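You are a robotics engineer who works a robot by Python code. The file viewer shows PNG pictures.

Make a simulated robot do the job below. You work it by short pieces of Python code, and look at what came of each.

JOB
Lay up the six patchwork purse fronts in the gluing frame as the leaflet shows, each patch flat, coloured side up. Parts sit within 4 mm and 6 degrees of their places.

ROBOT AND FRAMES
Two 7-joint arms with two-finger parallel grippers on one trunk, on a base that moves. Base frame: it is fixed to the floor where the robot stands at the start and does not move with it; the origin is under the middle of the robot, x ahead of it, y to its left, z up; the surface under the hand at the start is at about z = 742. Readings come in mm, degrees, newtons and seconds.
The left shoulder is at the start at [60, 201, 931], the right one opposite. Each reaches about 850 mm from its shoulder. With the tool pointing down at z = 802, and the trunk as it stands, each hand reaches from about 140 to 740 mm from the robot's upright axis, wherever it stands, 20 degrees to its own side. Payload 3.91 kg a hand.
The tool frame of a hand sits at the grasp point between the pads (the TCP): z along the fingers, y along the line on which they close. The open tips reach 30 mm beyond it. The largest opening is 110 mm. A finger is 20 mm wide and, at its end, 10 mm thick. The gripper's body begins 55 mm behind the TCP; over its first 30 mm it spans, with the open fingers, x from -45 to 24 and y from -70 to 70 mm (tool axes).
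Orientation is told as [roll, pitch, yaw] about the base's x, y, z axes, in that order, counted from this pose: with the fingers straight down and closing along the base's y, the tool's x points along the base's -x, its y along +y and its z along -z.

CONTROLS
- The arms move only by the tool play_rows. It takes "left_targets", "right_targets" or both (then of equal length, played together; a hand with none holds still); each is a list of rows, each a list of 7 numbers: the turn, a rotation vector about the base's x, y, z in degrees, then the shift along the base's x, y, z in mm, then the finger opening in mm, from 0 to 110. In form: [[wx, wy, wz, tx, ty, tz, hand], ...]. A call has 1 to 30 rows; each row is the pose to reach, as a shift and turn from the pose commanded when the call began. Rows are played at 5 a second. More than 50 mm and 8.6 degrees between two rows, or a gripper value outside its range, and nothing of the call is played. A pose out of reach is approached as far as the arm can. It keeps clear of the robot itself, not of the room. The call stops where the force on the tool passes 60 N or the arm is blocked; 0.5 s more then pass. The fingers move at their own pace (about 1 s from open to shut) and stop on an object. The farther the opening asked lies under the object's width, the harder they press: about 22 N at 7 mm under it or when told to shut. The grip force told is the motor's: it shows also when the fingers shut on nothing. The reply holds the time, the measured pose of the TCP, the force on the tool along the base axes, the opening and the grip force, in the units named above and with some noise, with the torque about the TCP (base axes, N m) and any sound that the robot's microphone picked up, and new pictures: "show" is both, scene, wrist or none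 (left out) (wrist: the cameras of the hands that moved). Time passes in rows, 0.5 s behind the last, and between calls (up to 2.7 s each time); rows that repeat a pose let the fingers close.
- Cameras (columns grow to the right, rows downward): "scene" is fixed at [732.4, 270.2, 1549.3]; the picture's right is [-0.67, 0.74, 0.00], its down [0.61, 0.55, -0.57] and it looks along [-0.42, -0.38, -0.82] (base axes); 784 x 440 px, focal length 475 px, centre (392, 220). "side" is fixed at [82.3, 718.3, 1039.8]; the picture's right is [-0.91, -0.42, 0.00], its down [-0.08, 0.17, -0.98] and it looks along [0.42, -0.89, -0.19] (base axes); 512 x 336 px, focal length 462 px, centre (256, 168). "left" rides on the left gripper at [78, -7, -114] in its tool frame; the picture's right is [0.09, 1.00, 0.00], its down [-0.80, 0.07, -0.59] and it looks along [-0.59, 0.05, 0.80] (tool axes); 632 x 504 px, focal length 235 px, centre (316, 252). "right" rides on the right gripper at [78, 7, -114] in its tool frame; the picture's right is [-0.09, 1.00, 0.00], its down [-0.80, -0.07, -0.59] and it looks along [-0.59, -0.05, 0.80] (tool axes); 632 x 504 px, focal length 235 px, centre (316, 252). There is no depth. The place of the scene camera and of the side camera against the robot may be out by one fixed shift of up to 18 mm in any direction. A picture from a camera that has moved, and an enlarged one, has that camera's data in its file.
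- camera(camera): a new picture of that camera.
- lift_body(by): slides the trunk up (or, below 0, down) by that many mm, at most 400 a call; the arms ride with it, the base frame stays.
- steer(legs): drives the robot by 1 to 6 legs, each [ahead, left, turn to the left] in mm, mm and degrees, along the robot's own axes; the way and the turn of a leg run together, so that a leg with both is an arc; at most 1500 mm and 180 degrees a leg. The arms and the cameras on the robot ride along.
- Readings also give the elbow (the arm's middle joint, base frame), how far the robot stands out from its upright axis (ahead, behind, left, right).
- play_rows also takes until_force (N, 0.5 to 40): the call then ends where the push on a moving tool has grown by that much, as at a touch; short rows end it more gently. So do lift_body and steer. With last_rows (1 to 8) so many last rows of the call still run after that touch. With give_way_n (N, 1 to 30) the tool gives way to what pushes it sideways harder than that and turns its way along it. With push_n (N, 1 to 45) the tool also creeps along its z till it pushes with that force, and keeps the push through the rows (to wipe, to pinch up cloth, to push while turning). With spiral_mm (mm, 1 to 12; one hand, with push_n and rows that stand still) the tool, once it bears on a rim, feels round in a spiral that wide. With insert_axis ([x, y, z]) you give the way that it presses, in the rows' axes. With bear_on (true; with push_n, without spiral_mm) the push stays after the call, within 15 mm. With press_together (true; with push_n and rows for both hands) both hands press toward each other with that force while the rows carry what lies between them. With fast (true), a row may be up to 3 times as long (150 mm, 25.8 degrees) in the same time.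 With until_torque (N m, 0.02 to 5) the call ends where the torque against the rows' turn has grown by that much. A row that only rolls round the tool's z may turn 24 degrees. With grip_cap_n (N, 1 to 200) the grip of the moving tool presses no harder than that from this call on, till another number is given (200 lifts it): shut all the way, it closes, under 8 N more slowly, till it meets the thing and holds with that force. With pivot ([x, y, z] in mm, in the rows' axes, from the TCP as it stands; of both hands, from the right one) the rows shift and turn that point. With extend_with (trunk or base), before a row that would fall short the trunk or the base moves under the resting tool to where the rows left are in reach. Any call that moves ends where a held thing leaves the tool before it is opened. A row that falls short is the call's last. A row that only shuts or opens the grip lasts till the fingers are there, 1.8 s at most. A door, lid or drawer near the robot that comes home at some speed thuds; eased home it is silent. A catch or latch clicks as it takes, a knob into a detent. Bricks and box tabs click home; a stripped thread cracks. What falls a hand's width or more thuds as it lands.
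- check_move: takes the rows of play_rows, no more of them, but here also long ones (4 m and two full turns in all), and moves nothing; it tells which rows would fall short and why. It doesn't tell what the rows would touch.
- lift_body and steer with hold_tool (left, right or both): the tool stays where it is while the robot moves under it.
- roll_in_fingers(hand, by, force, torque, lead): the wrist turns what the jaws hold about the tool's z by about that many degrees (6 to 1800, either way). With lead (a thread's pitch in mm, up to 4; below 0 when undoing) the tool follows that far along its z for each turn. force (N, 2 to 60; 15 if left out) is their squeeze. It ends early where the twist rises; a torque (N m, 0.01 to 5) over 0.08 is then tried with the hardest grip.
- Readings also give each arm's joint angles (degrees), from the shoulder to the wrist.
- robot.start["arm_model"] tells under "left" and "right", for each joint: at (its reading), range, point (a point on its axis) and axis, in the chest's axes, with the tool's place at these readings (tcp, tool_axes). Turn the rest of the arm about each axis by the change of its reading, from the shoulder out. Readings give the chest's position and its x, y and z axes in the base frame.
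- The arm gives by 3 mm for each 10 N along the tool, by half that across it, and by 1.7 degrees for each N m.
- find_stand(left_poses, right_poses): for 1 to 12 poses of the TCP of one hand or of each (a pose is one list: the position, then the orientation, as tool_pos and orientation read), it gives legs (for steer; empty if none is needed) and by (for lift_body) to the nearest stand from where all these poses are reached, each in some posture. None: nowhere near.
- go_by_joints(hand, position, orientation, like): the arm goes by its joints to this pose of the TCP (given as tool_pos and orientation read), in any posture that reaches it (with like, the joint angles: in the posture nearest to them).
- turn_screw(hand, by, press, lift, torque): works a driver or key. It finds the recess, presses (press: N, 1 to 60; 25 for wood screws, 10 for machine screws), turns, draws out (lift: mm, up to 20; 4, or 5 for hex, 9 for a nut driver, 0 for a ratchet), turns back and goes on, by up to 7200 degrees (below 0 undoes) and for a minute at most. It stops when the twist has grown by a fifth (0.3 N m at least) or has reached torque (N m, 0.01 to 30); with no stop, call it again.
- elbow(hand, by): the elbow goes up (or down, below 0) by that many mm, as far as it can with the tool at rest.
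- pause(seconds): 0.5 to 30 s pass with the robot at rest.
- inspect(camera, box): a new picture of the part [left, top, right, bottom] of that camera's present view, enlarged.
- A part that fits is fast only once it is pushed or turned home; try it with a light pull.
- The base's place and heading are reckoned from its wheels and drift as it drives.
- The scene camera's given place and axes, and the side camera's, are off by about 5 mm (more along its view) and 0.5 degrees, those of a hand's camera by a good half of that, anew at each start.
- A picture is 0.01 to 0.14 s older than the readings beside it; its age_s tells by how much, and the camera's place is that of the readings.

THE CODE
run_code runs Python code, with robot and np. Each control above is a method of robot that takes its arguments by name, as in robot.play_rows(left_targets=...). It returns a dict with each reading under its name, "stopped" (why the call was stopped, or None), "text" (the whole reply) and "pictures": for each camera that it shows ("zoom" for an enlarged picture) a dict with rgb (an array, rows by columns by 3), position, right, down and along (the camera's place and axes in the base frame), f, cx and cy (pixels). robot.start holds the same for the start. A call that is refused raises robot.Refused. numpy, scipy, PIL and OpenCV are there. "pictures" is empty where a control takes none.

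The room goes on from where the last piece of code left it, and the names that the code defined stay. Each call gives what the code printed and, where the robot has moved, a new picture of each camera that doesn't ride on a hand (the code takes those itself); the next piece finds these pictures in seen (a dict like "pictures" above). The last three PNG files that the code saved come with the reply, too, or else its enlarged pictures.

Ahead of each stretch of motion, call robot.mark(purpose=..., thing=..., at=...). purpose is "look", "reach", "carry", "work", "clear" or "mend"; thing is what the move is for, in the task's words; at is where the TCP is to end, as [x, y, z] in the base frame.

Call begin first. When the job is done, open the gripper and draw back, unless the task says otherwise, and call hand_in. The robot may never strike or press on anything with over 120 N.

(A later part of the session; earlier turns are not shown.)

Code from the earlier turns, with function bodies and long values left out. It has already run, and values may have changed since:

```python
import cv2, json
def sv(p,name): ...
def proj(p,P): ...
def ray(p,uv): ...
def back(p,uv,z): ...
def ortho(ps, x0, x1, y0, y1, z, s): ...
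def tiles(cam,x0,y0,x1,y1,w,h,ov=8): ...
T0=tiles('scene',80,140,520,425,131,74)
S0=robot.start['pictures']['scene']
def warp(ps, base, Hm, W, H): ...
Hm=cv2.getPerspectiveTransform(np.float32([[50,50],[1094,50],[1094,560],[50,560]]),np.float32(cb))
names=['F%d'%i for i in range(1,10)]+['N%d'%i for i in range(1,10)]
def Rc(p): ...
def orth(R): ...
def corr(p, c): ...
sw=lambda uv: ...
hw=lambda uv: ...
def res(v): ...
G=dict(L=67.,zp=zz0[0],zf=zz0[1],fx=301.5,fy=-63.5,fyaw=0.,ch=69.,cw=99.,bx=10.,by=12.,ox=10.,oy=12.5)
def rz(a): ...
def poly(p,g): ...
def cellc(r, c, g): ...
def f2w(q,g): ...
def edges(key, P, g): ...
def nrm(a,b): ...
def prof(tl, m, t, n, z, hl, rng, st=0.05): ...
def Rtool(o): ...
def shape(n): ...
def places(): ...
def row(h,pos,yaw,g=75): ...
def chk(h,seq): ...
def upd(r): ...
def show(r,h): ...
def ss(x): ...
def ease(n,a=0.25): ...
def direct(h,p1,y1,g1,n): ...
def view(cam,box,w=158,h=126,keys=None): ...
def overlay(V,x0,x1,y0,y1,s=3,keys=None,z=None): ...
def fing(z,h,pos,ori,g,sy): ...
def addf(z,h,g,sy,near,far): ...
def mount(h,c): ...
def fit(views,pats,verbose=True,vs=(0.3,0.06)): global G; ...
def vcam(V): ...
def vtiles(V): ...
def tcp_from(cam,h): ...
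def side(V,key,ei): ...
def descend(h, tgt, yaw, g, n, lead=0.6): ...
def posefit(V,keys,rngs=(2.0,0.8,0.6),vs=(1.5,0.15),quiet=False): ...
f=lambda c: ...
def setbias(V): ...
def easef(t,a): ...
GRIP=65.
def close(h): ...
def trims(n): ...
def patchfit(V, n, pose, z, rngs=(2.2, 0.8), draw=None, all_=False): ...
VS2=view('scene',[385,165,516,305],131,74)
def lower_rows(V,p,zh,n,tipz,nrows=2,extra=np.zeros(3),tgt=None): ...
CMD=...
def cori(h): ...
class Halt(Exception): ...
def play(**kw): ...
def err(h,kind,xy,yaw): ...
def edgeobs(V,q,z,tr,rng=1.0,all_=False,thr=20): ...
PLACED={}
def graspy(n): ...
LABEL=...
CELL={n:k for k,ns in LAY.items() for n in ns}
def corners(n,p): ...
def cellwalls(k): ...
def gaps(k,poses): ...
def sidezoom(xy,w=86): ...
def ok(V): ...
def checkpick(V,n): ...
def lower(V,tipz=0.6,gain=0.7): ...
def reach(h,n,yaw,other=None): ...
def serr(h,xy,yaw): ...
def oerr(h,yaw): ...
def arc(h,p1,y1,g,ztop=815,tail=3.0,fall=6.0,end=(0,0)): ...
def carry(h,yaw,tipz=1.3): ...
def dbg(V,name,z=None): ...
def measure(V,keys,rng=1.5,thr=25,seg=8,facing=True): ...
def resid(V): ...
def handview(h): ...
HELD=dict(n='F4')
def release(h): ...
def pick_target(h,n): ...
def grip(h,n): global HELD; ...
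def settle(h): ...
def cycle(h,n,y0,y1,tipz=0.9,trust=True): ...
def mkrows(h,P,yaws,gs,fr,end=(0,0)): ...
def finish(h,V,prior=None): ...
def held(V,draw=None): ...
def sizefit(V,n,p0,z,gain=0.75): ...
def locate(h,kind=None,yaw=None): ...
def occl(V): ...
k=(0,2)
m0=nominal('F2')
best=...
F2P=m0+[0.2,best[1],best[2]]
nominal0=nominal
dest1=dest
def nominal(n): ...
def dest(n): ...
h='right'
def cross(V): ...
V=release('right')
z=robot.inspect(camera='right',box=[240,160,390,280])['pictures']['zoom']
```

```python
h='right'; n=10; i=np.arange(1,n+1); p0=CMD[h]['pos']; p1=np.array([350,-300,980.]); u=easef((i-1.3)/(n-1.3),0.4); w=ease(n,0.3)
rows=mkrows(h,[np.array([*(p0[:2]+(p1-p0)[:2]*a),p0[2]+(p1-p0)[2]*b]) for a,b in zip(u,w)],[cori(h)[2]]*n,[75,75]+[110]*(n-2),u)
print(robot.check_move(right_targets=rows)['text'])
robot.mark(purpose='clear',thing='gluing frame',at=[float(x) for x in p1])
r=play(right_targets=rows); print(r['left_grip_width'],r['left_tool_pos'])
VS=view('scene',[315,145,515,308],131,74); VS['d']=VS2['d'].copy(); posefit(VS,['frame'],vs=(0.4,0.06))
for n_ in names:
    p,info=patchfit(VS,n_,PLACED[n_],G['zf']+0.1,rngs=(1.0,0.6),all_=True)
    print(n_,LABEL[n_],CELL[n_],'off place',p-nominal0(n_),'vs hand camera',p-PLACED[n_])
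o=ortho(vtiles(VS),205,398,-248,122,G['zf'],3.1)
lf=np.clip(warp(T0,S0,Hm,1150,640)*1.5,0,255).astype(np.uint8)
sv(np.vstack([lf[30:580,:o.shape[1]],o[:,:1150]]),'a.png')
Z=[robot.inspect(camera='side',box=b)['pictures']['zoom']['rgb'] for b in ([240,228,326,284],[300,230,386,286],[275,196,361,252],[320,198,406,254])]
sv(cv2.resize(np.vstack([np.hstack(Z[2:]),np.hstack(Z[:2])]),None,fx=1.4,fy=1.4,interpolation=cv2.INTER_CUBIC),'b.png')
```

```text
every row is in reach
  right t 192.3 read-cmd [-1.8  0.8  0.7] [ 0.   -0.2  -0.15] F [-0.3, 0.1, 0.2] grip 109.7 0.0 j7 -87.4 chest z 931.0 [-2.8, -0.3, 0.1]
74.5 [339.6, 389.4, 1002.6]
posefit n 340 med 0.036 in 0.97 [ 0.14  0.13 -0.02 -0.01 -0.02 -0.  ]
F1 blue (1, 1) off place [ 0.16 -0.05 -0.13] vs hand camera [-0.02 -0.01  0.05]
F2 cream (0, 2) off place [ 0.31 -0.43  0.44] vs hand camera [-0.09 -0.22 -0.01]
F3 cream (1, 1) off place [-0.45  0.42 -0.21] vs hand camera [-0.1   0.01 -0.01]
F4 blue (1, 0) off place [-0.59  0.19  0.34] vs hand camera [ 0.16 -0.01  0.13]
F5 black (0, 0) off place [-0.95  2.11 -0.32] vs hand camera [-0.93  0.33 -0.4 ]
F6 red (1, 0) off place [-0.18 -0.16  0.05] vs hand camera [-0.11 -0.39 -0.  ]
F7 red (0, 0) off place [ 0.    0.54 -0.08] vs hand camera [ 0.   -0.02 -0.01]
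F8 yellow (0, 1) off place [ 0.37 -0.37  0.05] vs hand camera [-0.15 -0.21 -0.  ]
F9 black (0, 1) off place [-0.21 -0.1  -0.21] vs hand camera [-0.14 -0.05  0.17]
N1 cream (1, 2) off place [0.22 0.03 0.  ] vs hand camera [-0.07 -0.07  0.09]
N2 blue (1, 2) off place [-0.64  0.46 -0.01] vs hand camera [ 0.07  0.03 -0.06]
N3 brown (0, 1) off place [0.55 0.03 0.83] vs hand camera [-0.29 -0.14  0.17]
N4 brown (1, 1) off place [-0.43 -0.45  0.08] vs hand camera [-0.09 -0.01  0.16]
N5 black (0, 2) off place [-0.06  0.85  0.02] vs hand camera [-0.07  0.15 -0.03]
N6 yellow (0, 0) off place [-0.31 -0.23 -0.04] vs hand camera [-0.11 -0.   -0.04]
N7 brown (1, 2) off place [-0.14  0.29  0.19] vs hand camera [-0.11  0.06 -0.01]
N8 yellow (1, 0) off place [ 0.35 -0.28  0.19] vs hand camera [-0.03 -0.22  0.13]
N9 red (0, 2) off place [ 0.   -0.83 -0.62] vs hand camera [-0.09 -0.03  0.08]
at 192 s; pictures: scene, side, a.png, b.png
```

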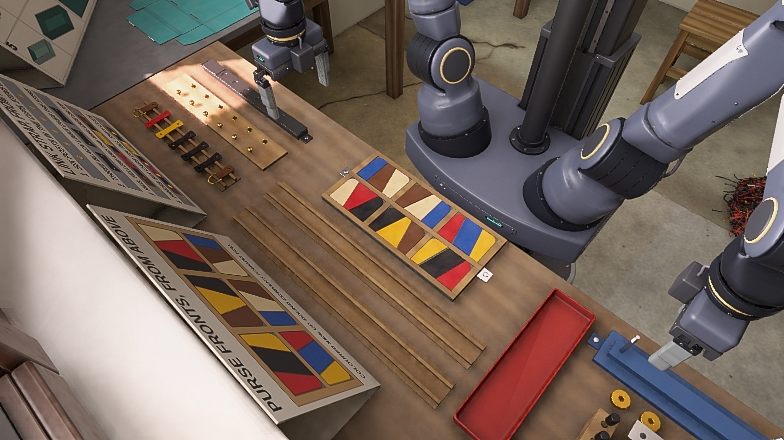

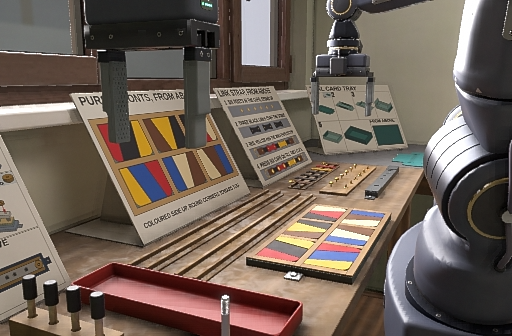

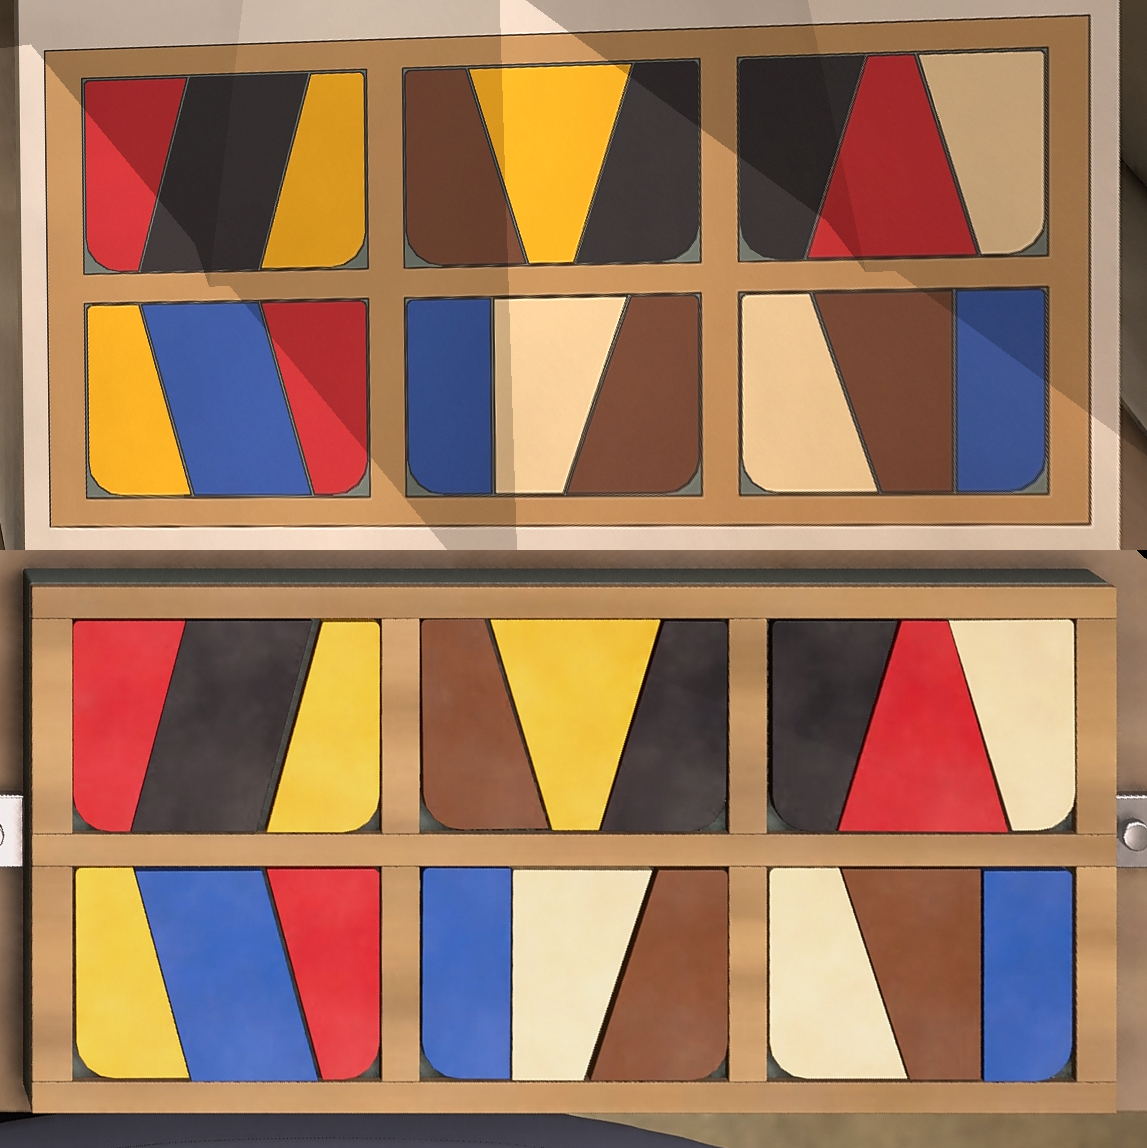

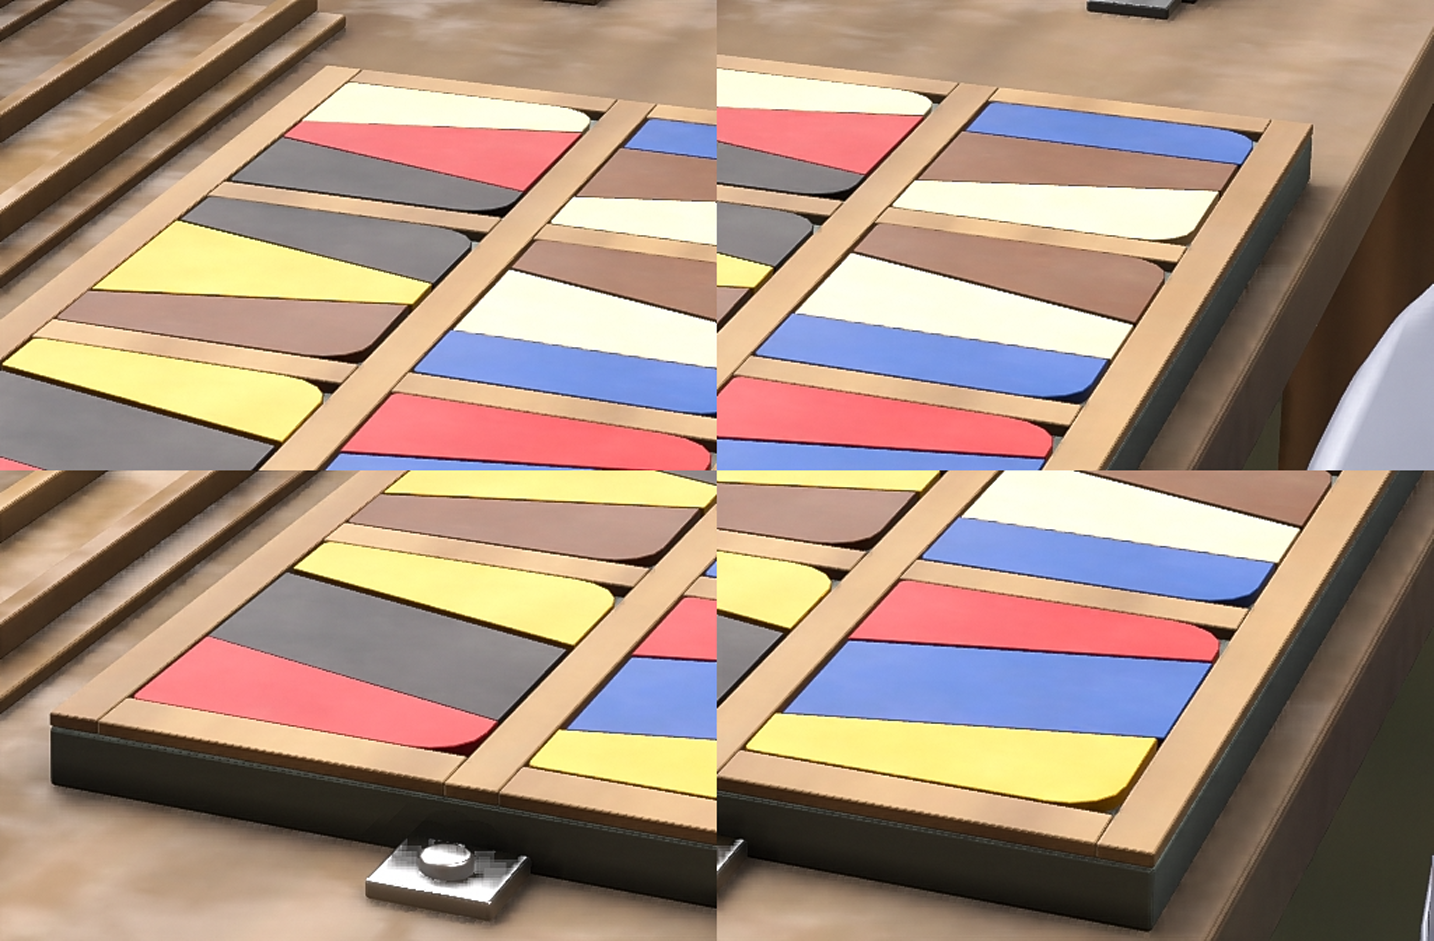

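Request:
hand_in()

```text
Handed in.
```

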